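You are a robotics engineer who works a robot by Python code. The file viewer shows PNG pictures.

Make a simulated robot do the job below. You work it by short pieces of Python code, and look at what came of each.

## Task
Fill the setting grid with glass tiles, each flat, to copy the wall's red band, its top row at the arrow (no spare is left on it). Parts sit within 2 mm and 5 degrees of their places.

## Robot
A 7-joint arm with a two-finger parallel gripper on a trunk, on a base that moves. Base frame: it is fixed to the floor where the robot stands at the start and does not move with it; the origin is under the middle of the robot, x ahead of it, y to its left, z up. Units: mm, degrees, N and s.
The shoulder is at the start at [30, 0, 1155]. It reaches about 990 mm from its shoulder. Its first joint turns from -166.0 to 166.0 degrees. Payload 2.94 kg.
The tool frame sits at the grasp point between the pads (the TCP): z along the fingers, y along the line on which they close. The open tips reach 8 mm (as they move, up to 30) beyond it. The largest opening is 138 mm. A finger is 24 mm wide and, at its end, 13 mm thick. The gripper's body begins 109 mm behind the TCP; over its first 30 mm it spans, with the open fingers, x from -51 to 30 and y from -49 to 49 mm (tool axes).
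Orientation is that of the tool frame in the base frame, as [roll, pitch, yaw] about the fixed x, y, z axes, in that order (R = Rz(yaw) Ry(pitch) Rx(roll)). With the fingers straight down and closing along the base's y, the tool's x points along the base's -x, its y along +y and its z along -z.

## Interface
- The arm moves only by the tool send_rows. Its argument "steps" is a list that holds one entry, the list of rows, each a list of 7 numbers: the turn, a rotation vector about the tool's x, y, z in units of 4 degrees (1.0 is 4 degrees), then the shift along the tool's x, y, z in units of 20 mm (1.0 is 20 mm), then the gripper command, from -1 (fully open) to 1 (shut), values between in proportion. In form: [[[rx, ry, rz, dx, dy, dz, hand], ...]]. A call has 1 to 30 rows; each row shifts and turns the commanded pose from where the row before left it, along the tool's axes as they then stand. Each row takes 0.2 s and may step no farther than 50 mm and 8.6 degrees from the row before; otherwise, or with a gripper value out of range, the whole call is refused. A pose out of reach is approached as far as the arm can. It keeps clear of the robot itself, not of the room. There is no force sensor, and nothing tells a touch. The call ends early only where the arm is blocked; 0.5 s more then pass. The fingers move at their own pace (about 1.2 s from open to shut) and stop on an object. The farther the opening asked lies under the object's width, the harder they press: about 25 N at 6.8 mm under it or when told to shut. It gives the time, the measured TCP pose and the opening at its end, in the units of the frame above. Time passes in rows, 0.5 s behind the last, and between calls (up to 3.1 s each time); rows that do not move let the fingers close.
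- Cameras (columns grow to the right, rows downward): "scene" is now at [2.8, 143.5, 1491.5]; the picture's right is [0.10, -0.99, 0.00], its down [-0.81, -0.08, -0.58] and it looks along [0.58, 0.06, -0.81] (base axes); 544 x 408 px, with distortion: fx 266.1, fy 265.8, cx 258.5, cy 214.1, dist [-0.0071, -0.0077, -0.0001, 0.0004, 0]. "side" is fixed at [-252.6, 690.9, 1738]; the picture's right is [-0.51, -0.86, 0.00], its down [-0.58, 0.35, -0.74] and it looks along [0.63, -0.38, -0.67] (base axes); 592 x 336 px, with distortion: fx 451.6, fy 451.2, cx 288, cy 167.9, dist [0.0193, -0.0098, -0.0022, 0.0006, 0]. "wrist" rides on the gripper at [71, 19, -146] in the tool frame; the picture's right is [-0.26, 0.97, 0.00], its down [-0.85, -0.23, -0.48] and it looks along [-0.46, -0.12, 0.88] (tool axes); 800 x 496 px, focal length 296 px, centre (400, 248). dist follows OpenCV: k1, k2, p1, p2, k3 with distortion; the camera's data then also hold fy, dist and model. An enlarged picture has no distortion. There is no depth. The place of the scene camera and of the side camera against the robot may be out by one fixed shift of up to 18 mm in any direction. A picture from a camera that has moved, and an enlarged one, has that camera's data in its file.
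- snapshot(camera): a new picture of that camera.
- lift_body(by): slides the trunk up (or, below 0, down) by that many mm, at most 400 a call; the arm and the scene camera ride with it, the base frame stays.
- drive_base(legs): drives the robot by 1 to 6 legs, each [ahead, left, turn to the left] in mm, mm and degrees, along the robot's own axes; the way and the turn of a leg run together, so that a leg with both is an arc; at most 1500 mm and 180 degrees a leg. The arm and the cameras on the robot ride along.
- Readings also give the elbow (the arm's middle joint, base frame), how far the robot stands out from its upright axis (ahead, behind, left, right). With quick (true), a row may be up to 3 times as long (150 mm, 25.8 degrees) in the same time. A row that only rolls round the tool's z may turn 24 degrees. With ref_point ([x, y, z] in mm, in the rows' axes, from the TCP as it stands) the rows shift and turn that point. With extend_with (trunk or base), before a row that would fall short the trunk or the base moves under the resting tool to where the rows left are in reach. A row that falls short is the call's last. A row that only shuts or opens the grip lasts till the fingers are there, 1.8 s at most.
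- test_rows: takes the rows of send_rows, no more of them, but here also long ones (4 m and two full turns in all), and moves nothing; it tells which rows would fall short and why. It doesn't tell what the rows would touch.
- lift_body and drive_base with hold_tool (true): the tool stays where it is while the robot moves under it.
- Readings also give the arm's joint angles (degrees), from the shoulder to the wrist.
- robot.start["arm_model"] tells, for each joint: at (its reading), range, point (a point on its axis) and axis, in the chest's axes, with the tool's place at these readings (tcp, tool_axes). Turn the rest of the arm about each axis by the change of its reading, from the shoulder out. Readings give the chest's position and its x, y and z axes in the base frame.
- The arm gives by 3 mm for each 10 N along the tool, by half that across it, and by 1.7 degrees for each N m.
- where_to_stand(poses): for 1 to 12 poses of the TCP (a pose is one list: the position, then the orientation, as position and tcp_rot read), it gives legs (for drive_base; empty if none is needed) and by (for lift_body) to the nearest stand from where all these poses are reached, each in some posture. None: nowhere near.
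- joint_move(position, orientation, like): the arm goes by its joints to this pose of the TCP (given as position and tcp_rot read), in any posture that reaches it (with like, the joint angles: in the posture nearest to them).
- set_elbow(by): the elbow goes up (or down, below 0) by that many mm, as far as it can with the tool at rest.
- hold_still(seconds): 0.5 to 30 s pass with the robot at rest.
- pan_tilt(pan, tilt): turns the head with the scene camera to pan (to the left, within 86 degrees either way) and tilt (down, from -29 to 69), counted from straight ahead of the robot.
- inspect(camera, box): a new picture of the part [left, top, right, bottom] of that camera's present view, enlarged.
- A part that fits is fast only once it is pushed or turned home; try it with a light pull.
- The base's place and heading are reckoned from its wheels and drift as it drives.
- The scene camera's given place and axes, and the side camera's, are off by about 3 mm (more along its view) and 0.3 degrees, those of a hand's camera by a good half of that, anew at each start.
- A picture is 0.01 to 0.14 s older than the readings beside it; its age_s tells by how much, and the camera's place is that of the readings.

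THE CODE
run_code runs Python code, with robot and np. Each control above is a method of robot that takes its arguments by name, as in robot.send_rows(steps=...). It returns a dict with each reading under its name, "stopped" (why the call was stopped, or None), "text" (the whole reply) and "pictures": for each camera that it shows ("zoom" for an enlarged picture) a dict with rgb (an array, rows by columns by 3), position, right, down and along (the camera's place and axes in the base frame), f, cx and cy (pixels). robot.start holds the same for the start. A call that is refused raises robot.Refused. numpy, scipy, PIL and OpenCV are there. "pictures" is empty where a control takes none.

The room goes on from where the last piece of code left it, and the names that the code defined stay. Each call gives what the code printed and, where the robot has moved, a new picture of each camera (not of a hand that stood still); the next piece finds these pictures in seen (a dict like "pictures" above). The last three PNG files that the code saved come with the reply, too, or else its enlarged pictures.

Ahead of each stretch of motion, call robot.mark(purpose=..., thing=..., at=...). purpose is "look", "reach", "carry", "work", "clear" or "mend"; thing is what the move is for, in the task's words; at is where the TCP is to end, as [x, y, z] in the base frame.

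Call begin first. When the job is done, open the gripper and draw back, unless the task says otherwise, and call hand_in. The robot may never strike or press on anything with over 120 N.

Request:
begin()

```text
The code runs in /workdir/runs/start0.
time: 0.0
position: [427.9, -60.9, 1135.6]
tcp_rot: [180.0, 0.0, -180.0]
opening: 138.2
joint angles: [19.9, 5.3, 11.8, 107.4, -1.2, 67.5, -7.7]
elbow: [95.6, -17.0, 1510.6]
trunk travel left (down, up): [-375.0, 79.0]
robot x, y, heading: [-1.4, -0.5, 0.0]
stands out: [479.0, 283.0, 283.0, 283.0]
chest position: [-0.3, 0.0, 1154.7]
chest axes: [[1.0, 0.0, 0.0], [0.0, 1.0, 0.0], [0.0, 0.0, 1.0]]
head pan, tilt: [5.8, 54.4]
at 0 s; pictures: scene, wrist, side
```

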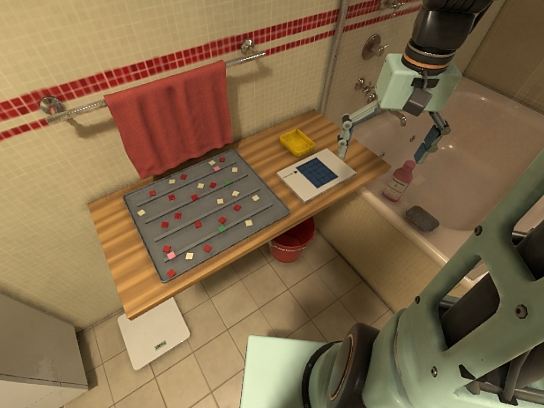

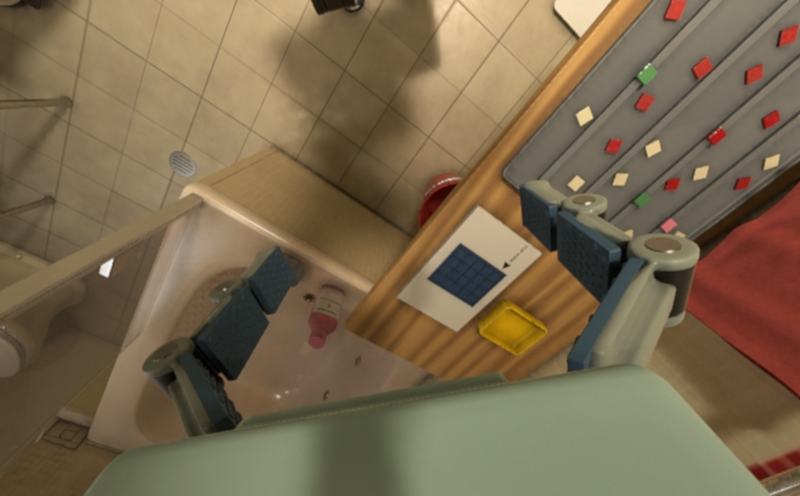

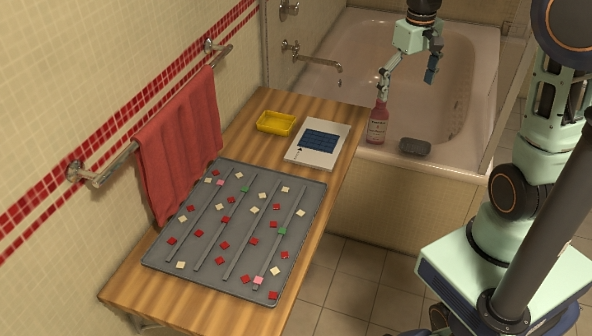

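```python
print(robot.start.keys())
print(robot.start['text'])
print(robot.start['arm_model'])
for k,p in robot.start['pictures'].items():
    print(k,{a:b for a,b in p.items() if a!='rgb'})
from PIL import Image
def save(p,n):
    Image.fromarray(p['rgb']).save(n)
def zoom(cam,box,name=None):
    r=robot.inspect(camera=cam,box=box)
    p=r['pictures']['zoom']
    if name: save(p,name)
    return p
z1=zoom('scene',[270,125,370,210],'a.png')
z2=zoom('scene',[60,40,200,130],'b.png')
z3=zoom('wrist',[390,190,560,360],'c.png')
print({a:b for a,b in z1.items() if a!='rgb'},z1['rgb'].shape)
```

```text
dict_keys(['stopped', 'text', 'time', 'position', 'tcp_rot', 'opening', 'joint angles', 'elbow', 'trunk travel left (down, up)', 'robot x, y, heading', 'stands out', 'chest position', 'chest axes', 'head pan, tilt', 'pictures', 'arm_model'])
time: 0.0
position: [427.9, -60.9, 1135.6]
tcp_rot: [180.0, 0.0, -180.0]
opening: 138.2
joint angles: [19.9, 5.3, 11.8, 107.4, -1.2, 67.5, -7.7]
elbow: [95.6, -17.0, 1510.6]
trunk travel left (down, up): [-375.0, 79.0]
robot x, y, heading: [-1.4, -0.5, 0.0]
stands out: [479.0, 283.0, 283.0, 283.0]
chest position: [-0.3, 0.0, 1154.7]
chest axes: [[1.0, 0.0, 0.0], [0.0, 1.0, 0.0], [0.0, 0.0, 1.0]]
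head pan, tilt: [5.8, 54.4]
{'at': [19.93, 5.27, 11.84, 107.39, -1.17, 67.46, -7.69], 'range': [[-164.0, 164.0], [-84.0, 118.0], [-147.0, 147.0], [2.0, 147.0], [-164.0, 164.0], [-115.0, 115.0], [-172.0, 172.0]], 'point': [[30.0, 0.0, -140.0], [30.0, 0.0, 0.0], [39.3, -3.4, 107.5], [94.8, -16.0, 355.4], [210.2, -32.3, 344.1], [428.1, -61.7, 252.8], [428.1, -61.7, 182.8]], 'axis': [[0.0, 0.0, -1.0], [0.3408, 0.9401, 0.0], [0.0863, -0.0313, 0.9958], [0.1416, 0.9898, 0.0188], [0.9153, -0.1236, -0.3833], [0.1338, 0.991, -0.0001], [0.0001, -0.0001, -1.0]], 'slides': [False, False, False, False, False, False, False], 'tcp': [428.1, -61.8, -19.2], 'tool_axes': [[-1.0, 0.0, -0.0001], [0.0, 1.0, -0.0001], [0.0001, -0.0001, -1.0]]}
scene {'position': array([   2.8,  143.5, 1491.5]), 'right': array([ 0.1014, -0.9948,  0.    ]), 'down': array([-0.8086, -0.0824, -0.5825]), 'along': array([ 0.5795,  0.0591, -0.8128]), 'f': 266.1, 'cx': 258.5, 'cy': 214.1, 'fy': 265.8, 'dist': array([-0.0071, -0.0077, -0.0001,  0.0004,  0.    ]), 'model': 'radial', 'age_s': 0.017}
wrist {'position': array([ 356.6,  -43.2, 1280.7]), 'right': array([ 0.2614,  0.9652, -0.001 ]), 'down': array([ 0.8494, -0.2295,  0.4754]), 'along': array([ 0.4587, -0.1251, -0.8798]), 'f': 296.4, 'cx': 400.0, 'cy': 248.0, 'age_s': 0.032}
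side {'position': array([-252.6,  690.9, 1738. ]), 'right': array([-0.5139, -0.8578,  0.    ]), 'down': array([-0.5771,  0.3457, -0.7399]), 'along': array([ 0.6347, -0.3803, -0.6727]), 'f': 451.6, 'cx': 288.0, 'cy': 167.9, 'fy': 451.2, 'dist': array([ 0.0193, -0.0098, -0.0022,  0.0006,  0.    ]), 'model': 'radial', 'age_s': 0.05}
{'position': array([   2.8,  143.5, 1491.5]), 'right': array([ 0.1014, -0.9948,  0.    ]), 'down': array([-0.8086, -0.0824, -0.5825]), 'along': array([ 0.5795,  0.0591, -0.8128]), 'f': 1277.6, 'cx': -24.0, 'cy': 429.0, 'age_s': 0.017} (410, 544, 3)
at 0 s; pictures: a.png, b.png, c.png
```

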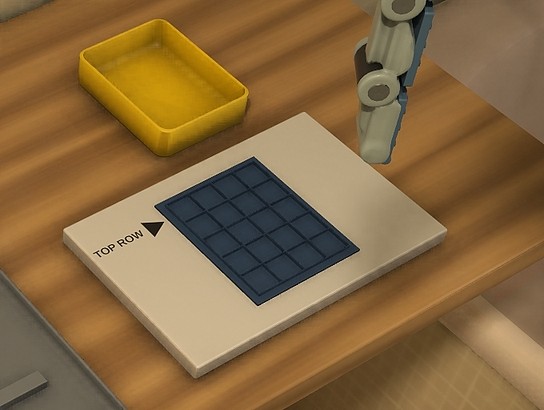

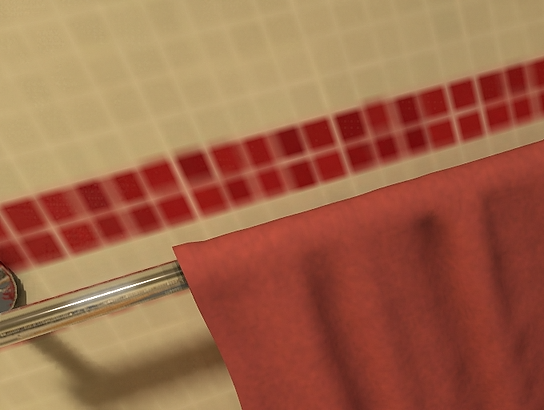

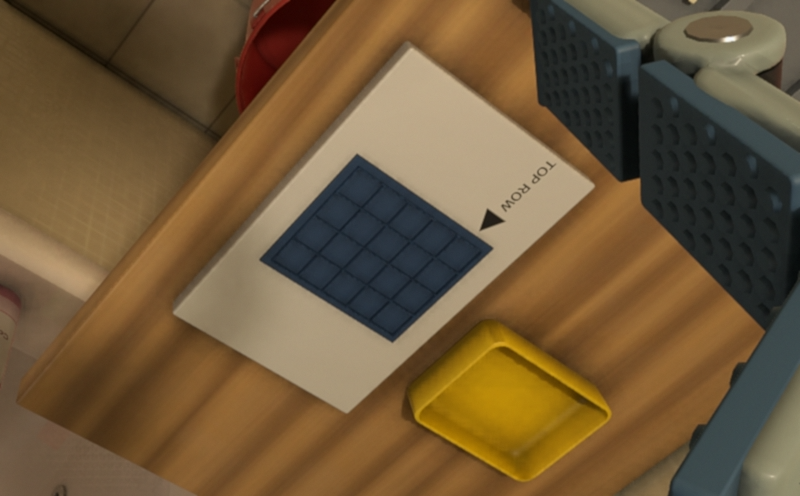

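```python
z1=zoom('scene',[290,150,346,194],'a.png')
z2=zoom('scene',[0,70,90,150],'b.png')
z3=zoom('scene',[115,140,295,290],'c.png')
```

```text
at 0 s; pictures: a.png, b.png, c.png
```

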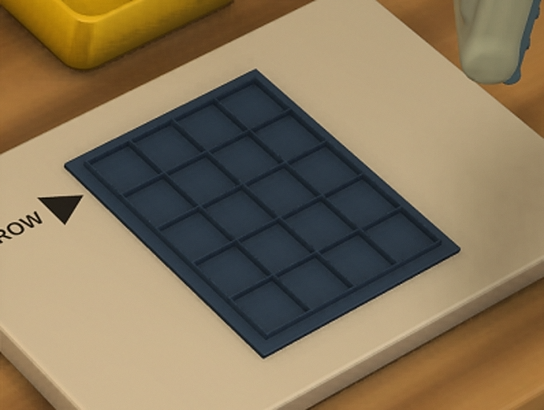

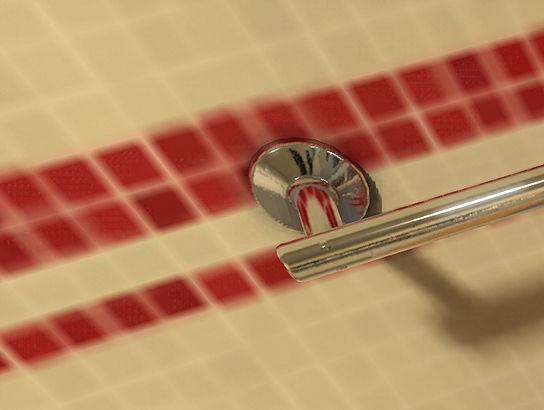

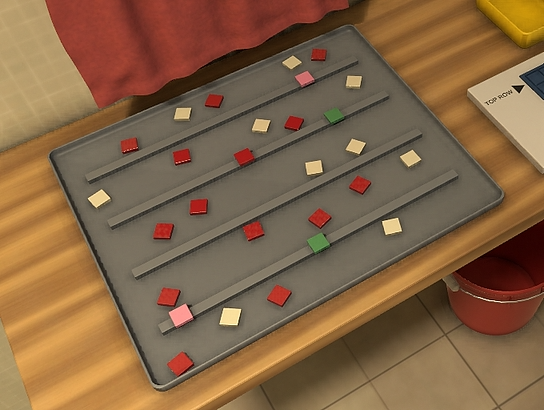

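```python
z4=zoom('side',[0,130,130,270],'a.png')
z5=zoom('side',[135,150,335,310],'b.png')
z6=zoom('scene',[200,0,400,80],'c.png')
```

```text
at 0 s; pictures: a.png, b.png, c.png
```

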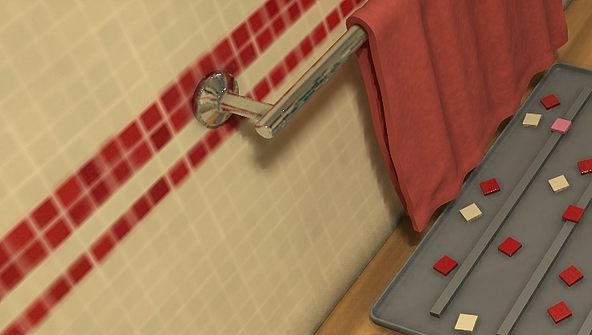

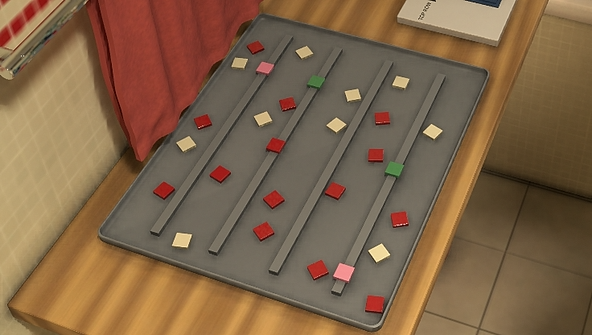

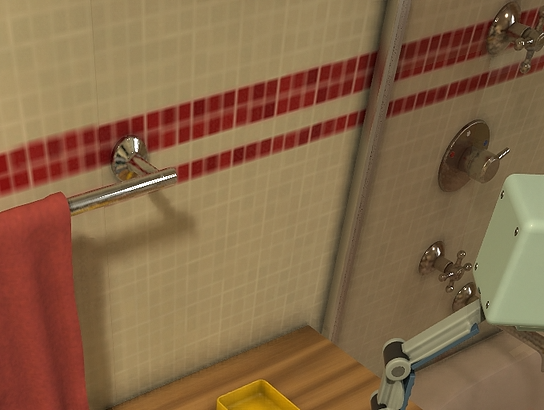

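```python
import cv2
def ray(p,uv):
    uv=np.array(uv,float).reshape(-1,2)
    fy=p.get('fy',p['f'])
    if 'dist' in p and p['dist'] is not None:
        K=np.array([[p['f'],0,p['cx']],[0,fy,p['cy']],[0,0,1]])
        n=cv2.undistortPoints(uv.reshape(-1,1,2),K,np.array(p['dist'])).reshape(-1,2)
    else:
        n=np.c_[(uv[:,0]-p['cx'])/p['f'],(uv[:,1]-p['cy'])/fy]
    d=n[:,:1]*p['right']+n[:,1:]*p['down']+p['along']
    return d
def onz(p,uv,z):
    d=ray(p,uv); t=(z-p['position'][2])/d[:,2]
    return p['position']+d*t[:,None]
def proj(p,X):
    X=np.array(X,float).reshape(-1,3)-p['position']
    M=np.array([p['right'],p['down'],p['along']]).T
    c=X@np.linalg.inv(M).T
    x=c[:,0]/c[:,2];y=c[:,1]/c[:,2]
    if 'dist' in p and p['dist'] is not None:
        k1,k2,p1,p2,k3=p['dist'];r2=x*x+y*y;s=1+k1*r2+k2*r2**2+k3*r2**3
        x,y=x*s+2*p1*x*y+p2*(r2+2*x*x),y*s+p1*(r2+2*y*y)+2*p2*x*y
    return np.c_[x*p['f']+p['cx'],y*p.get('fy',p['f'])+p['cy']]
def tri(obs):
    A=np.zeros((3,3));b=np.zeros(3)
    L=[]
    for p,uv in obs:
        d=ray(p,uv)[0];d/=np.linalg.norm(d);P=np.eye(3)-np.outer(d,d);A+=P;b+=P@p['position'];L.append((P,p['position']))
    X=np.linalg.solve(A,b)
    return X,[np.linalg.norm(P@(X-o)) for P,o in L]
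gs=zoom('scene',[274,140,362,206],'a.png')
gd=zoom('side',[275,112,365,175],'b.png')
gw=zoom('wrist',[390,198,550,338],'c.png')
```

```text
at 0 s; pictures: a.png, b.png, c.png
```

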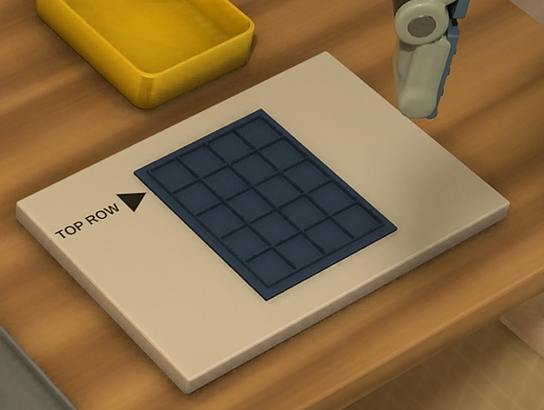

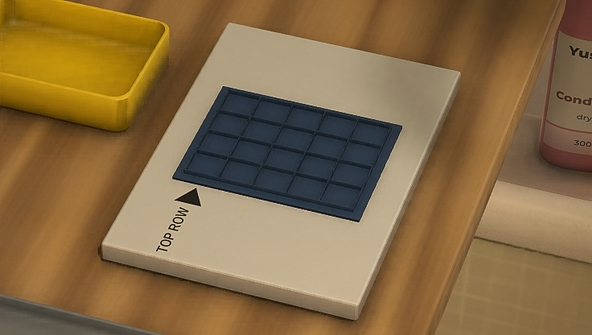

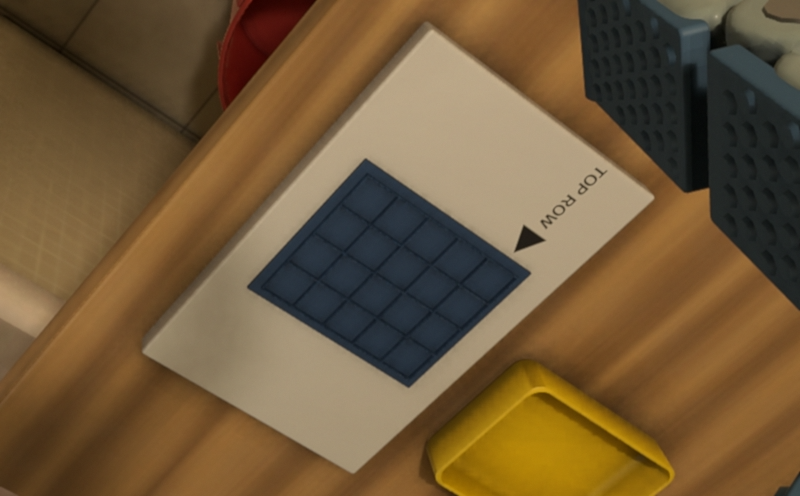

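```python
C={'TL':[(133,172),(173,178),(531,272)],'TR':[(261,109),(223,86),(409,387)],'BR':[(397,229),(402,125),(247,287)],'BL':[(267,299),(359,220),(366,158)],
'bTL':[(16,203),(101,245),(655,197)],'bTR':[(327,52),(229,23),(353,473)],'bBR':[(510,202),(461,71),(143,350)],'bBL':[(188,381),(358,307),(430,23)]}
R={}
for k,v in C.items():
    X,e=tri(list(zip([gs,gd,gw],v)));R[k]=X
    print(k,X.round(1),np.round(e,1),'| sw',tri([(gs,v[0]),(gw,v[2])])[0].round(1),'| sd',tri([(gs,v[0]),(gd,v[1])])[0].round(1),'| dw',tri([(gd,v[1]),(gw,v[2])])[0].round(1))
for a,b in [('TL','TR'),('BL','BR'),('TL','BL'),('TR','BR'),('bTL','bTR'),('bTL','bBL')]:
    d=R[b]-R[a];print(a,b,np.linalg.norm(d).round(1),np.degrees(np.arctan2(d[1],d[0])).round(1))
```

```text
TL [721.8  76.4 793.4] [3.9 3.5 2.1] | sw [731.8  78.  784.4] | sd [711.6  80.7 802.5] | dw [722.1  74.4 791.5]
TR [784.4  -0.8 793.8] [3.8 3.4 2.3] | sw [798.5  -0.8 781.8] | sd [773.1   4.6 803.2] | dw [785.2  -3.  791.7]
BR [692.  -77.4 792.3] [3.8 2.8 2.2] | sw [700.3 -78.4 784.2] | sd [681.7 -70.8 802.3] | dw [693.2 -80.1 789.5]
BL [629.    0.  792.8] [3.6 2.7 1.6] | sw [6.329e+02 4.000e-01 7.894e+02] | sd [622.    4.3 800.4] | dw [629.2  -1.9 790.6]
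bTL [692.6 145.1 790.5] [3.  3.2 1.8] | sw [699.5 147.2 784.4] | sd [685.  147.6 797.3] | dw [692.7 143.6 789.3]
bTR [845.  -44.5 791.1] [3.7 3.8 2.7] | sw [864.7 -46.  775.5] | sd [832.6 -38.4 800.4] | dw [846.3 -46.9 788.7]
bBR [ 719.8 -145.1  792.1] [4.3 3.2 2.4] | sw [ 725.3 -146.1  788.1] | sd [ 709.1 -137.3  802.2] | dw [ 722.1 -148.9  787.3]
bBL [566.1  43.8 790.7] [4.3 1.9 2.6] | sw [567.1  44.1 790.8] | sd [561.6  47.3 797.1] | dw [565.9  42.  788.1]
TL TR 99.4 -51.0
BL BR 99.9 -50.9
TL BL 120.2 -140.5
TR BR 120.0 -140.3
bTL bTR 243.2 -51.2
bTL bBL 162.1 -141.3
at 0 s; pictures: none, as the robot has not moved
```

```python
ang=np.radians(-51.0)
U=np.array([np.cos(ang),np.sin(ang),0]);V=np.array([-np.sin(ang),np.cos(ang),0])  # V toward wall
print(U,V)
# wall distance from flange triangulation
sc=robot.start['pictures']['scene'];sd=robot.start['pictures']['side'];wr=robot.start['pictures']['wrist']
for a,b in [((50,104),(73,170)),((247,46),(210,45))]:
    X,e=tri([(sc,a),(sd,b)]);print(X,e,X@U,X@V)
def rect(p,O,a,b,w,h,s):
    xs,ys=np.meshgrid(np.arange(w)*s,np.arange(h)*s)
    P=O+xs.reshape(-1,1)*a+ys.reshape(-1,1)*b
    uv=proj(p,P).astype(np.float32).reshape(h,w,2)
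    return cv2.remap(p['rgb'],uv[...,0],uv[...,1],cv2.INTER_CUBIC)
zw=zoom('scene',[240,10,340,85])
X,e=tri([(sc,(247,46)),(sd,(210,45))])
im=rect(zw,X+V*5+np.array([0,0,130])-U*20,U,np.array([0,0,-1.]),900,700,0.4)
Image.fromarray(im).save('a.png')
zw2=zoom('scene',[0,75,100,150])
X,e=tri([(sc,(50,104)),(sd,(73,170))])
im=rect(zw2,X+V*5+np.array([0,0,130])-U*150,U,np.array([0,0,-1.]),900,700,0.4)
Image.fromarray(im).save('b.png')
```

```text
[ 0.62932039 -0.77714596  0.        ] [0.77714596 0.62932039 0.        ]
[ 546.90975506  716.99245368 1121.22803835] [np.float64(0.7038689716425363), np.float64(0.7038689716426176)] -213.02632884648406 876.2466787532493
[ 883.64639947  269.3123894  1130.87306743] [np.float64(2.086531057731263), np.float64(2.0865310577314014)] 346.80166186893655 856.2060089150407
at 0 s; pictures: a.png, b.png
```

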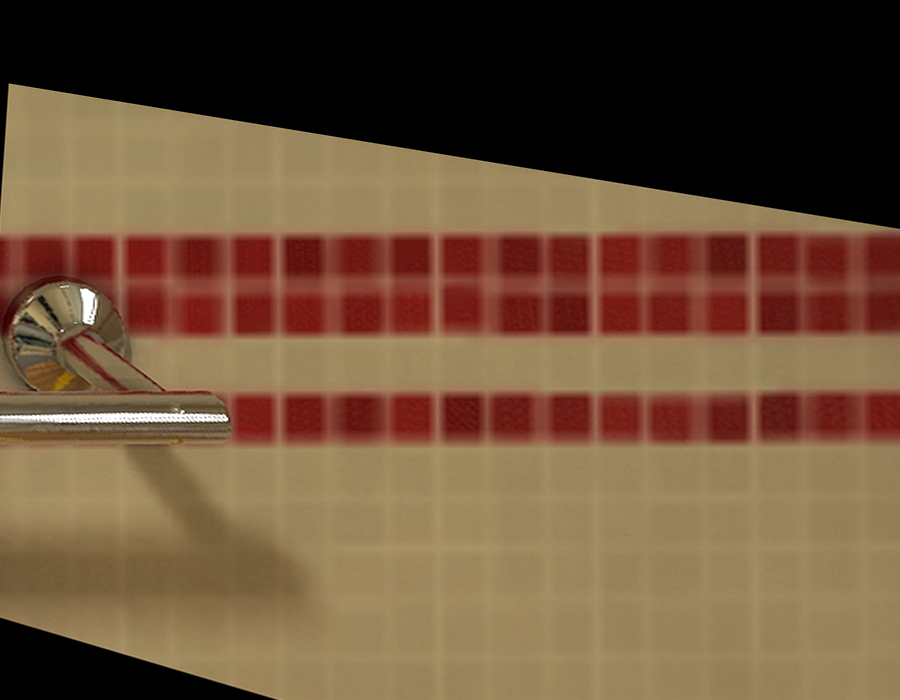

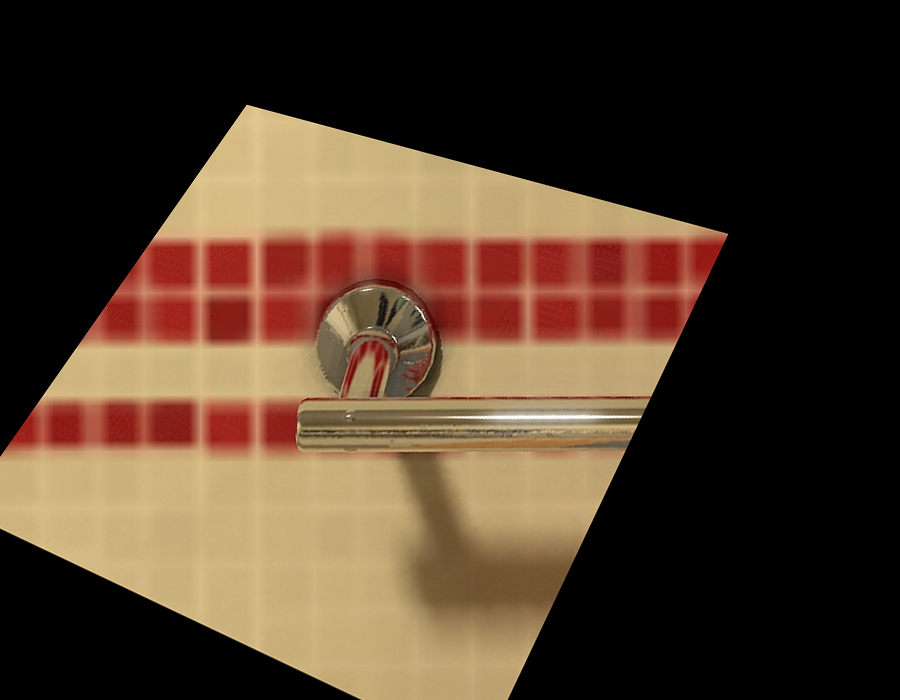

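```python
O=np.array([706,0,790.])
ims=[]
for p in (gs,gd,gw):
    ims.append(rect(p,O-U*130+V*90,U,-V,650,450,0.4))
Image.fromarray(np.vstack(ims)).save('a.png')
# tray mosaics
tz=[]
for box in ([120,215,210,283],[120,165,210,233],[185,143,275,211],[200,190,292,258]):
    tz.append(zoom('scene',box))
Image.fromarray(np.vstack([np.hstack([t['rgb'][:405] for t in tz[1:3]]),np.hstack([t['rgb'][:405] for t in (tz[0],tz[3])])])).resize((1632,1215),Image.LANCZOS).save('b.png')
```

```text
at 0 s; pictures: a.png, b.png
```

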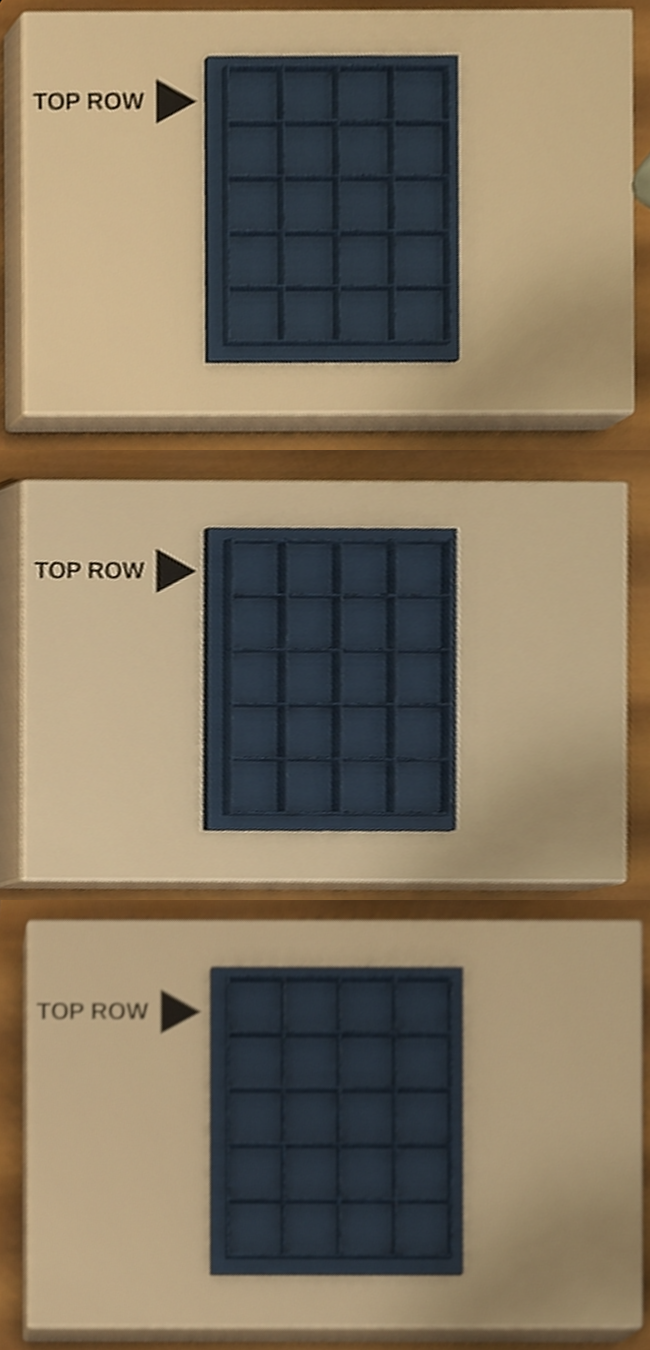

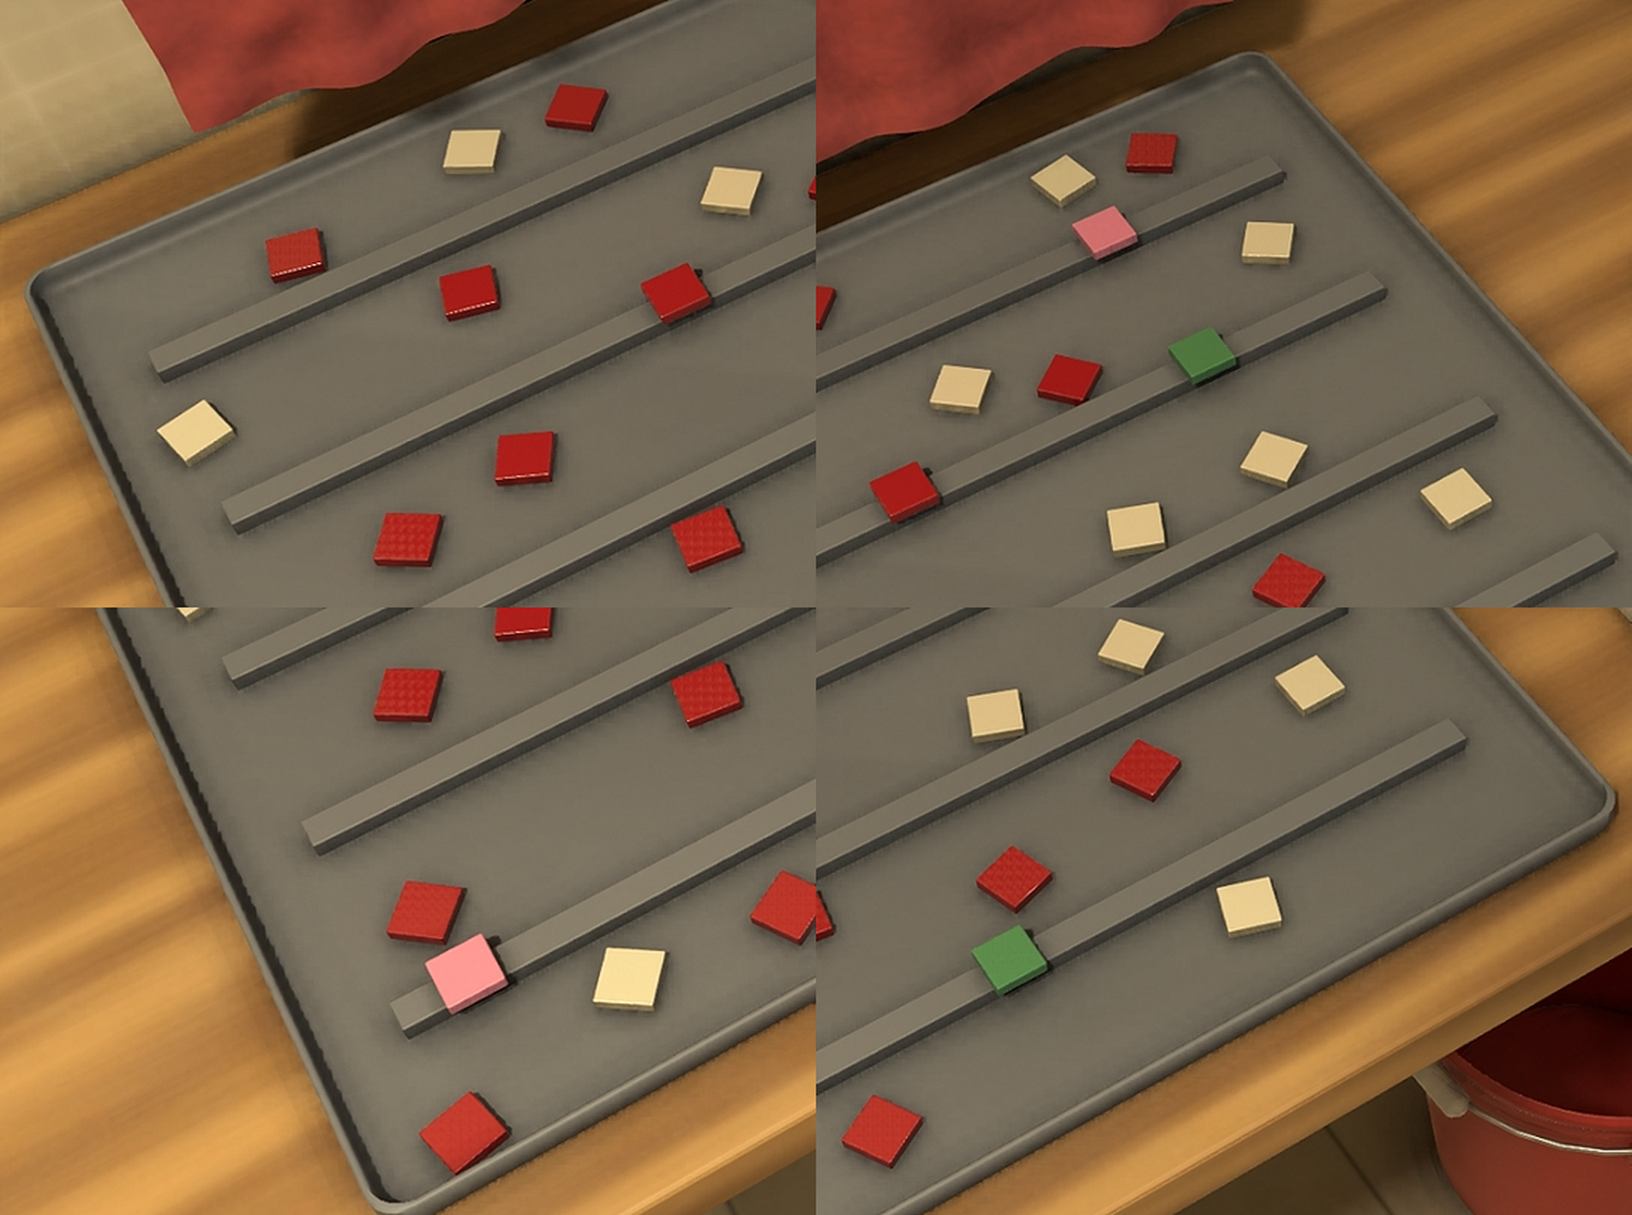

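```python
f1=zoom('scene',[325,60,475,175],'a.png')
f2=zoom('side',[350,10,480,110],'b.png')
f3=zoom('wrist',[130,170,730,450],'c.png')
```

```text
at 0 s; pictures: a.png, b.png, c.png
```

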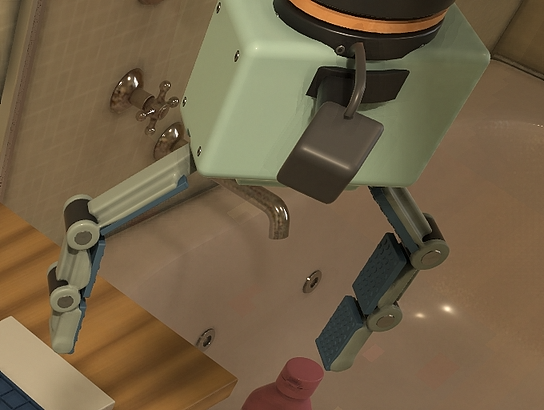

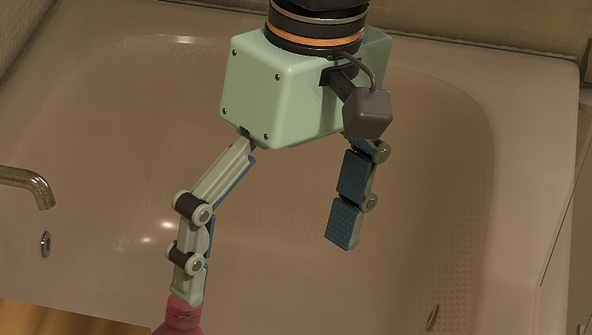

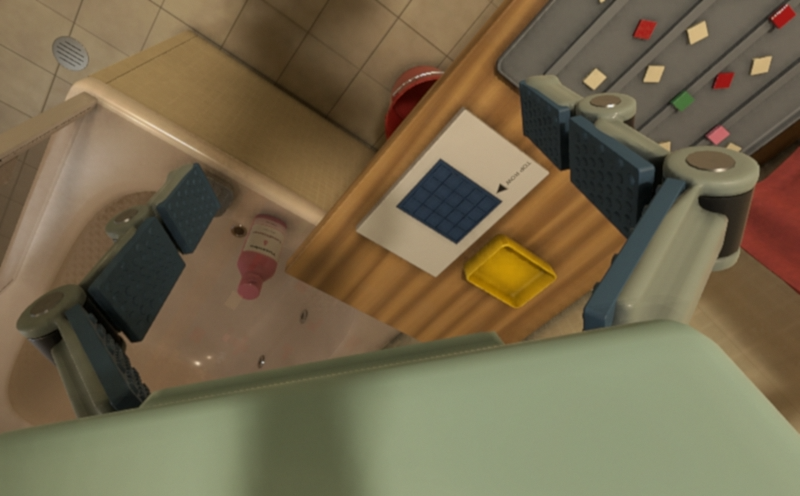

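```python
dz=[]
for box in ([135,215,235,275],[160,160,260,217],[230,170,330,227],[210,215,310,272],[190,255,290,312],[150,185,250,242]):
    dz.append(zoom('side',box))
wz=[]
for box in ([560,0,700,87],[660,0,800,87],[550,80,690,167],[660,80,800,167],[550,160,690,247],[660,140,800,227]):
    wz.append(zoom('wrist',box))
Image.fromarray(np.vstack([np.hstack([t['rgb'] for t in dz[i:i+2]]) for i in (0,2,4)])).save('a.png')
Image.fromarray(np.vstack([np.hstack([t['rgb'] for t in wz[i:i+2]]) for i in (0,2,4)])).save('b.png')
```

```text
at 0 s; pictures: a.png, b.png
```

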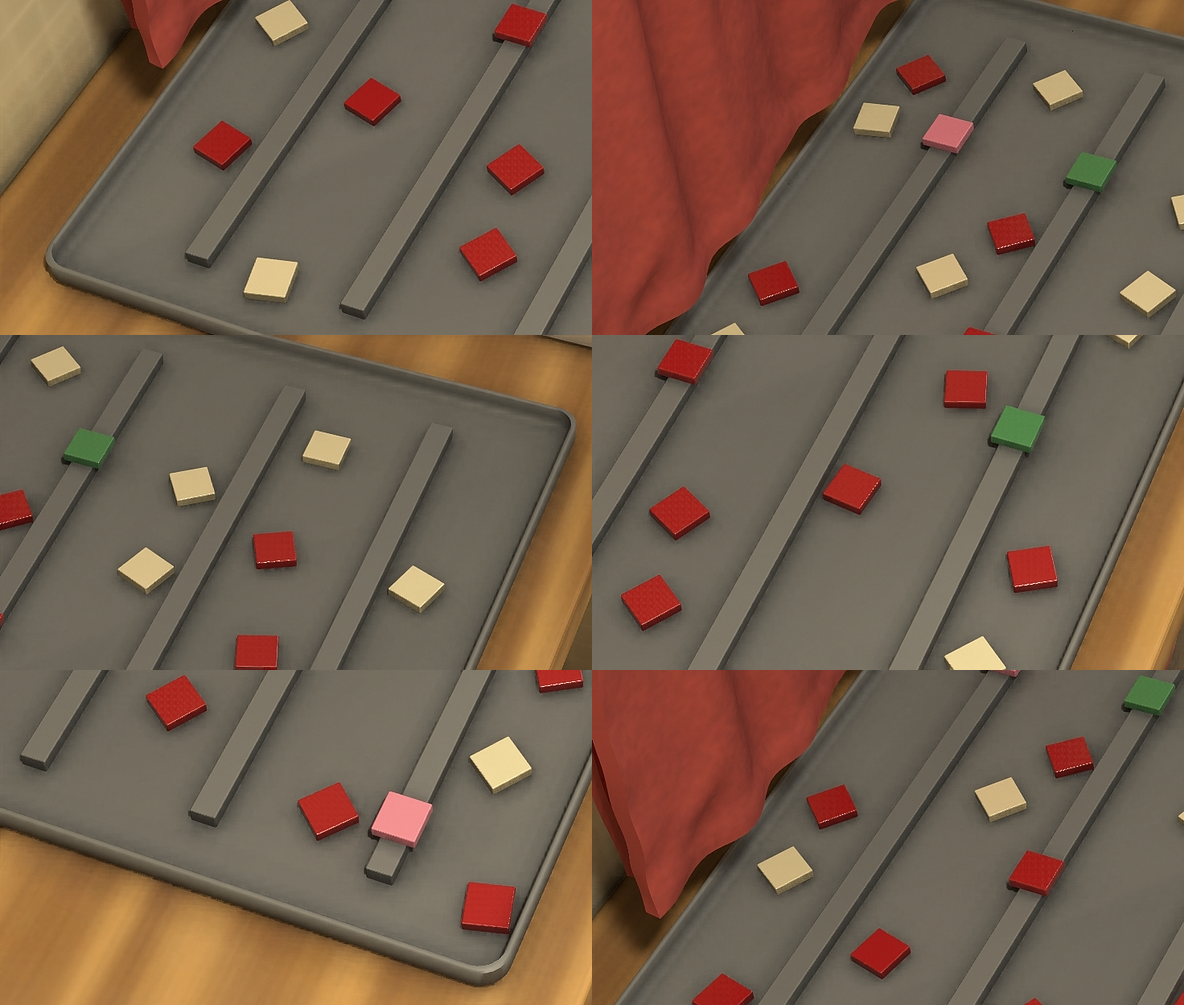

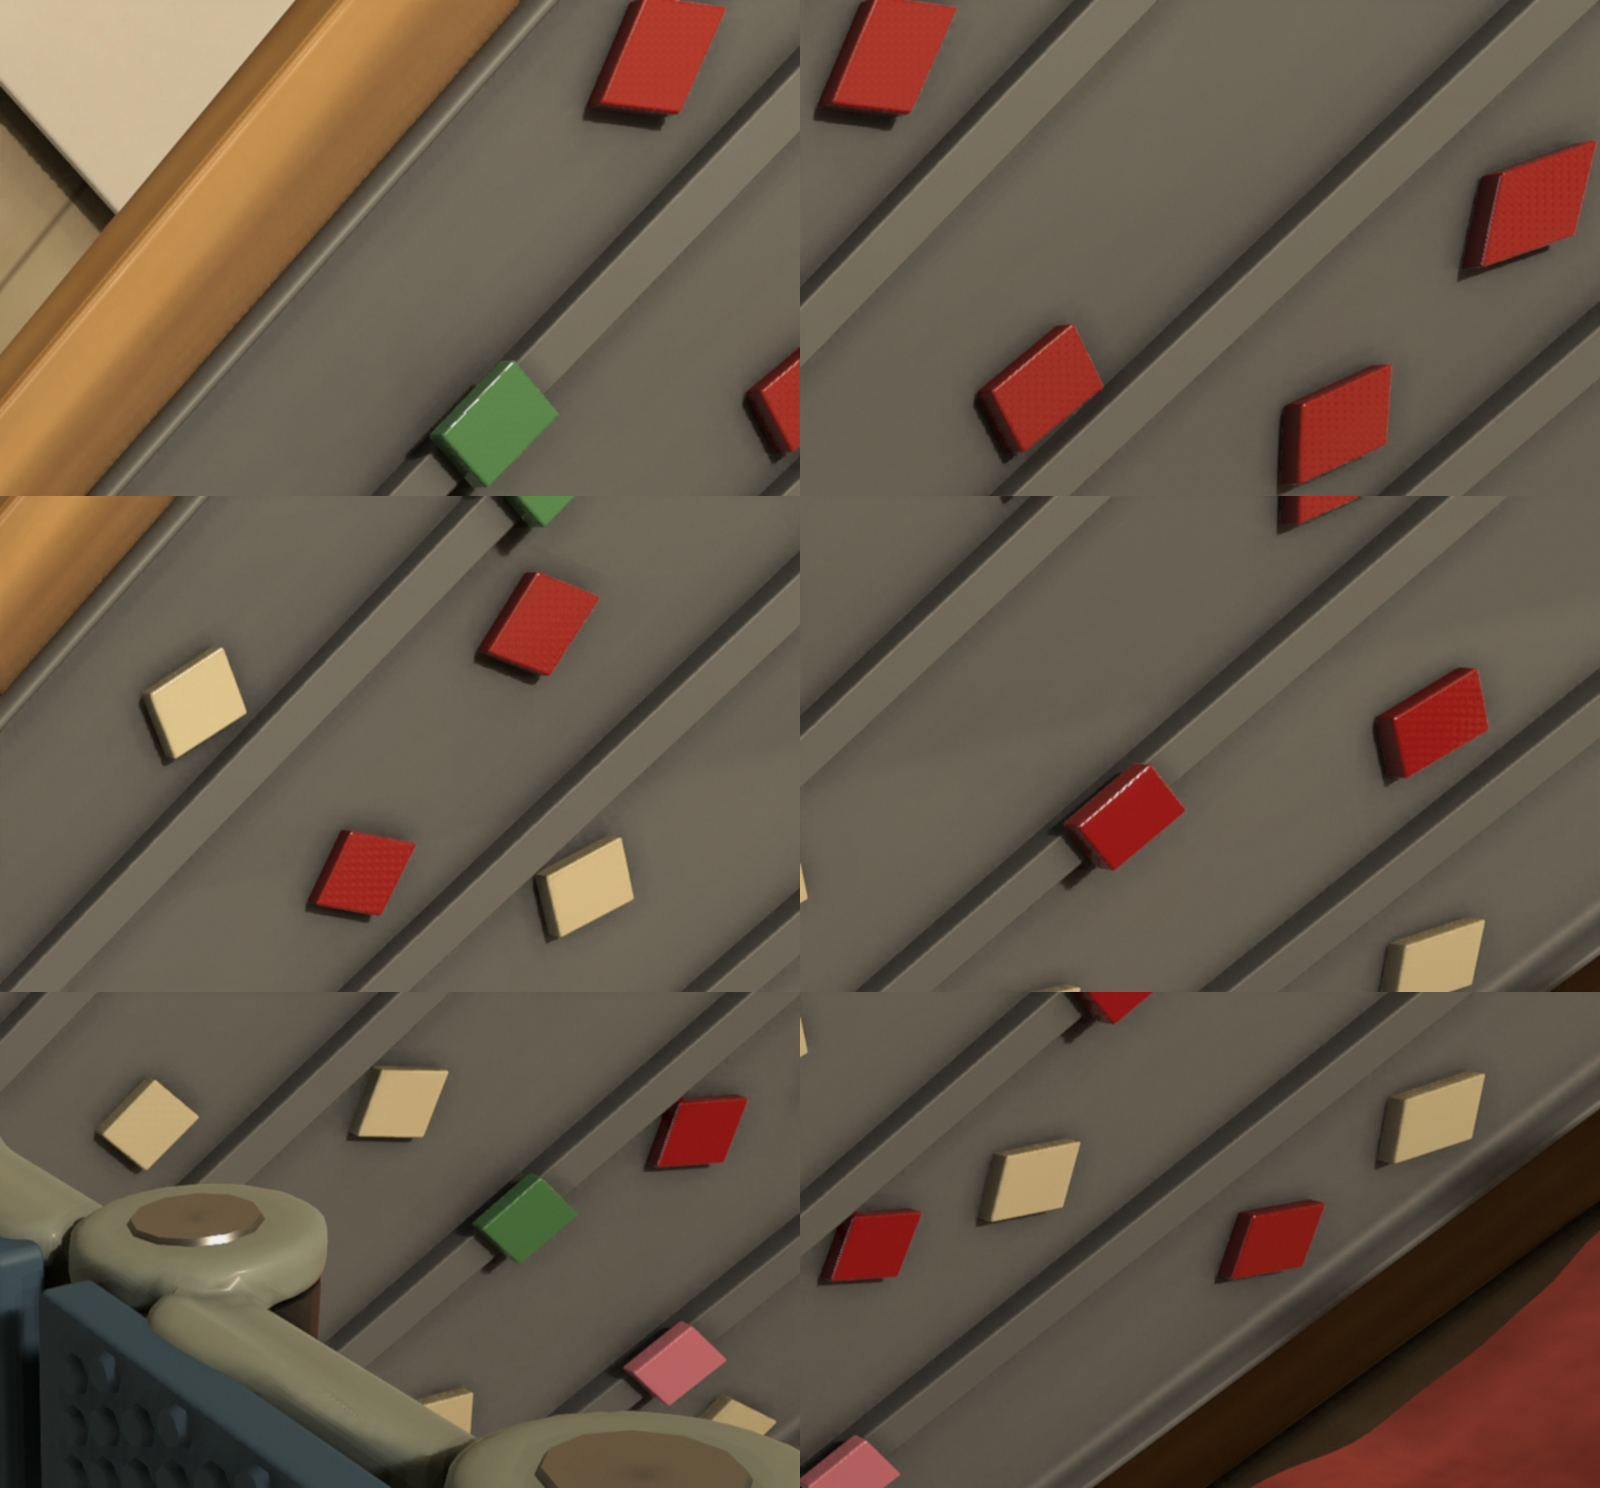

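```python
from scipy.optimize import least_squares
from scipy.spatial.transform import Rotation as Rot
import time
def masks(rgb):
    a=cv2.GaussianBlur(rgb.astype(np.float32),(0,0),0.7);r,g,b=a[...,0],a[...,1],a[...,2]
    red=((r-g)>0.36*r+8)&(g<95)&(np.abs(g-b)<0.25*r)
    cream=((r-b)>38)&(g>0.74*r)&(r>118)
    green=((g-r)>10)&((g-b)>15)
    pink=((r-g)>45)&(g>=75)&(b>0.88*g)
    return {'R':red&~pink,'C':cream,'G':green,'P':pink}
def blobs(p,cols='RCGP',amin=150,amax=1e9,border=False):
    out=[];M=masks(p['rgb']);H,W=p['rgb'].shape[:2]
    for c in cols:
        m=cv2.morphologyEx(M[c].astype(np.uint8),cv2.MORPH_CLOSE,np.ones((5,5),np.uint8))
        m=cv2.morphologyEx(m,cv2.MORPH_OPEN,np.ones((3,3),np.uint8))
        cs,_=cv2.findContours(m,cv2.RETR_EXTERNAL,cv2.CHAIN_APPROX_NONE)
        for k in cs:
            A=cv2.contourArea(k)
            if A<amin or A>amax: continue
            q=k[:,0,:].astype(float)
            if not border and (q[:,0].min()<2 or q[:,1].min()<2 or q[:,0].max()>W-3 or q[:,1].max()>H-3): continue
            sol=A/cv2.contourArea(cv2.convexHull(k))
            mo=cv2.moments(k);cen=np.array([mo['m10'],mo['m01']])/mo['m00']+0.5
            q=q+0.5;dd=q-cen;q=q+0.5*dd/np.linalg.norm(dd,axis=1,keepdims=True)
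            out.append(dict(c=c,pts=q,cen=cen,A=A,sol=sol))
    return out
def boxpts(x,y,zt,yaw,s=20.,t=4.):
    c,sn=np.cos(np.radians(yaw)),np.sin(np.radians(yaw))
    q=np.array([[1,1],[-1,1],[-1,-1],[1,-1]])*s/2@np.array([[c,sn],[-sn,c]])+[x,y]
    return np.r_[np.c_[q,np.full(4,zt)],np.c_[q,np.full(4,zt-t)]]
def hulldist(uv,pts):
    idx=cv2.convexHull(uv.astype(np.float32),returnPoints=False)[:,0];h=uv[idx]
    e=np.roll(h,-1,0)-h;n=np.c_[e[:,1],-e[:,0]];n/=np.linalg.norm(n,axis=1,keepdims=True)+1e-12
    n*=np.sign(((h-h.mean(0))*n).sum(1))[:,None]
    return (pts@n.T-(h*n).sum(1)).max(1)
def fit_tile(p,b,zt,s=20.,t=4.):
    X=onz(p,b['cen'],zt-t/2)[0];best=None
    pts=b['pts'][::max(1,len(b['pts'])//80)]
    for y0 in (0,30,60):
        r=least_squares(lambda v:hulldist(proj(p,boxpts(v[0],v[1],zt,v[2],s,t)),pts),[X[0],X[1],y0],loss='soft_l1')
        if best is None or r.cost<best.cost: best=r
    return best.x[0],best.x[1],best.x[2]%90,np.sqrt(np.mean(best.fun**2))
obs=[]
for cam,L in (('s',tz),('d',dz),('w',wz)):
    for i,p in enumerate(L):
        for b in blobs(p,amin=500,amax=20000):
            if b['sol']<0.93: continue
            f=fit_tile(p,b,785)
            if f[3]<3.5: obs.append(dict(cam=cam,p=p,b=b,f=f))
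tiles=[]
for o in obs:
    for T in tiles:
        if T['c']==o['b']['c'] and np.hypot(T['x']-o['f'][0],T['y']-o['f'][1])<14: T['o'].append(o);break
    else: tiles.append(dict(c=o['b']['c'],x=o['f'][0],y=o['f'][1],yaw=o['f'][2],o=[o]))
for i,T in enumerate(tiles):
    print(i,T['c'],[(o['cam'],)+tuple(np.round(o['f'],1).tolist()) for o in T['o']][:5])
```

```text
0 R [('s', 277.2, 419.7, 52.0, 0.8), ('d', 276.7, 416.2, 52.3, 0.7)]
1 R [('s', 352.4, 455.7, 88.0, 0.8), ('d', 351.5, 451.1, 87.0, 0.8)]
2 R [('s', 436.2, 488.0, 4.5, 0.7), ('s', 435.9, 487.9, 4.9, 0.8), ('d', 435.1, 482.9, 3.3, 0.7), ('d', 435.1, 482.9, 3.4, 0.8), ('d', 435.2, 482.9, 3.1, 0.8)]
3 R [('s', 447.5, 382.7, 32.0, 0.4), ('s', 447.2, 382.5, 32.0, 0.4), ('d', 445.5, 378.7, 31.9, 0.6)]
4 C [('s', 335.5, 381.9, 1.6, 0.8), ('d', 334.6, 376.9, 0.9, 1.2)]
5 P [('s', 331.8, 435.4, 39.2, 0.4), ('d', 332.8, 426.1, 40.5, 1.5)]
6 R [('s', 474.5, 456.4, 12.4, 0.5), ('d', 473.3, 451.4, 10.6, 0.8), ('d', 473.2, 451.4, 11.1, 0.9), ('w', 474.2, 455.5, 11.1, 1.5)]
7 R [('s', 547.9, 498.8, 24.6, 0.4), ('d', 546.6, 493.8, 24.2, 0.7), ('d', 546.6, 493.8, 23.8, 0.7), ('w', 548.3, 498.1, 24.2, 2.2)]
8 R [('s', 555.8, 420.3, 38.8, 0.4), ('s', 555.7, 420.3, 38.5, 0.4), ('d', 554.1, 411.2, 39.0, 0.5), ('d', 554.1, 411.2, 38.8, 0.5), ('d', 554.0, 411.3, 38.9, 0.5)]
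9 R [('s', 559.2, 571.0, 25.6, 0.5), ('d', 558.5, 565.7, 24.7, 0.8)]
10 R [('s', 646.6, 484.1, 87.5, 0.6), ('d', 644.2, 478.5, 85.2, 0.6), ('d', 644.3, 478.5, 85.3, 0.6), ('w', 647.8, 482.6, 85.7, 0.9)]
11 C [('s', 474.4, 579.8, 50.4, 1.2), ('d', 474.4, 573.6, 53.8, 2.0)]
12 C [('s', 609.5, 411.4, 88.4, 1.0), ('s', 609.7, 411.6, 89.9, 1.2), ('d', 607.3, 405.4, 85.1, 1.6), ('d', 607.3, 405.4, 85.0, 1.4)]
13 C [('s', 619.9, 519.3, 9.9, 1.3), ('d', 618.1, 512.8, 3.7, 1.6)]
14 R [('s', 617.9, 369.7, 80.3, 0.7), ('d', 614.7, 364.4, 78.4, 0.5), ('d', 614.8, 364.5, 78.3, 0.6), ('w', 618.5, 367.3, 78.9, 1.4), ('w', 618.5, 367.2, 79.1, 1.5)]
15 R [('s', 748.4, 360.6, 4.6, 0.5), ('d', 744.7, 354.7, 1.9, 0.9)]
16 C [('s', 548.1, 330.0, 17.3, 1.3), ('s', 548.3, 330.0, 17.4, 1.2), ('d', 545.5, 324.4, 11.7, 2.1), ('d', 545.1, 324.4, 12.9, 2.1)]
17 C [('s', 574.9, 211.7, 40.7, 1.1), ('s', 575.0, 211.7, 40.4, 1.2), ('d', 571.1, 206.8, 43.6, 1.7), ('w', 573.9, 209.4, 40.8, 2.5)]
18 C [('s', 587.2, 283.4, 75.3, 1.3), ('s', 587.3, 283.4, 75.4, 1.2), ('d', 583.8, 278.0, 71.2, 1.8), ('w', 586.3, 281.6, 71.2, 3.4)]
19 C [('s', 701.5, 303.4, 4.6, 1.1), ('d', 698.4, 297.3, 84.9, 2.0), ('d', 698.0, 297.4, 86.3, 1.9)]
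20 C [('s', 729.7, 395.1, 48.6, 1.6), ('d', 726.4, 388.6, 56.8, 2.2)]
21 G [('s', 636.3, 319.6, 38.9, 0.4), ('d', 633.2, 310.7, 39.1, 0.4), ('d', 633.2, 310.7, 39.3, 0.4), ('d', 633.4, 310.8, 39.3, 0.4), ('w', 634.0, 320.8, 39.5, 0.7)]
22 P [('s', 700.2, 371.2, 38.8, 0.9), ('d', 697.6, 360.5, 41.0, 1.9), ('w', 699.9, 374.3, 40.2, 3.2)]
23 R [('s', 366.4, 334.7, 69.2, 0.6), ('d', 364.8, 331.2, 67.8, 0.8)]
24 R [('s', 472.9, 308.8, 57.4, 0.4), ('d', 470.4, 305.0, 57.9, 0.6), ('w', 471.4, 306.8, 57.9, 1.0)]
25 R [('s', 526.9, 268.7, 66.1, 0.5), ('d', 523.5, 264.8, 65.0, 0.4), ('w', 525.9, 266.0, 66.1, 0.7)]
26 C [('s', 470.2, 222.3, 20.6, 1.1), ('d', 467.6, 217.9, 25.8, 2.1), ('w', 468.0, 220.1, 21.2, 2.6)]
27 G [('s', 438.4, 304.0, 38.6, 0.5), ('d', 437.1, 296.1, 39.2, 0.4), ('w', 433.3, 305.9, 39.4, 1.8)]
at 0 s; pictures: none, as the robot has not moved
```

```python
def corr(p,dt,dr):
    q=dict(p);Rm=Rot.from_rotvec(np.radians(dr)).as_matrix()
    q['position']=p['position']+dt
    for k in('right','down','along'): q[k]=Rm@p[k]
    return q
onrib={5,8,21,22,27}
use=[i for i,T in enumerate(tiles) if T['c'] in 'RG']
ck=list(C.keys())
def unpack(v):
    cams={c:(v[6*i:6*i+3],v[6*i+3:6*i+6]) for i,c in enumerate('sdw')}
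    zt,hr,s,t,zg,zb=v[18:24]
    return cams,zt,hr,s,t,zg,zb,v[24:24+3*len(use)].reshape(-1,3),v[24+3*len(use):].reshape(-1,2)
def res(v):
    cams,zt,hr,s,t,zg,zb,TT,CC=unpack(v);r=[]
    for i,q in zip(use,TT):
        P=boxpts(q[0],q[1],zt+(hr if i in onrib else 0),q[2],s,t)
        for o in tiles[i]['o']:
            pts=o['b']['pts'];pts=pts[::max(1,len(pts)//30)]
            r.append(hulldist(proj(corr(o['p'],*cams[o['cam']]),P),pts)/2)
    for k,q in zip(ck,CC):
        for c,p,uv in zip('sdw',(gs,gd,gw),C[k]):
            r.append((proj(corr(p,*cams[c]),[q[0],q[1],zb if k[0]=='b' else zg])[0]-uv)/1.5)
    r+=[cams['s'][0]/10,cams['d'][0]/10,(cams['s'][0]-cams['d'][0])/5,cams['w'][0]/1.2,cams['s'][1]/0.2,cams['d'][1]/0.2,cams['w'][1]/0.15]
    return np.concatenate(r)
v0=np.r_[np.zeros(18),785,5,20,4,792,790,np.array([[tiles[i]['x'],tiles[i]['y'],tiles[i]['yaw']] for i in use]).ravel(),np.array([R[k][:2] for k in ck]).ravel()]
t0=time.time();sol=least_squares(res,v0,x_scale='jac',max_nfev=15);print(time.time()-t0,sol.cost,len(sol.fun))
cams,zt,hr,s,t,zg,zb,TT,CC=unpack(sol.x)
sig=np.sqrt(np.diag(np.linalg.inv(sol.jac.T@sol.jac)))
print(cams);print('zt,hr,s,t,zg,zb',np.round([zt,hr,s,t,zg,zb],2),sig[18:24].round(2));print(dict(zip(ck,CC.round(1))))
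```

```text
14.739127397537231 136.02345462862687 1987
{'s': (array([-0.95709177, -4.68335458,  0.13955605]), array([ 0.08077834, -0.11325307, -0.23630979])), 'd': (array([-0.50225214, -4.50158526,  2.52105816]), array([-0.1016352 , -0.11041645,  0.07525503])), 'w': (array([ 0.02077033,  0.13252171, -0.03824251]), array([ 0.02757208, -0.00197372,  0.07583051]))}
zt,hr,s,t,zg,zb [793.85   7.04  19.16   4.18 803.17 800.52] [3.5  0.14 0.13 0.12 3.73 3.71]
{'TL': array([715.7,  73.5]), 'TR': array([778. ,  -2.8]), 'BR': array([685.1, -78. ]), 'BL': array([623.5,  -1.8]), 'bTL': array([686.9, 141.3]), 'bTR': array([837.9, -46. ]), 'bBR': array([ 714.6, -145.7]), 'bBL': array([561.6,  41.2])}
at 0 s; pictures: none, as the robot has not moved
```

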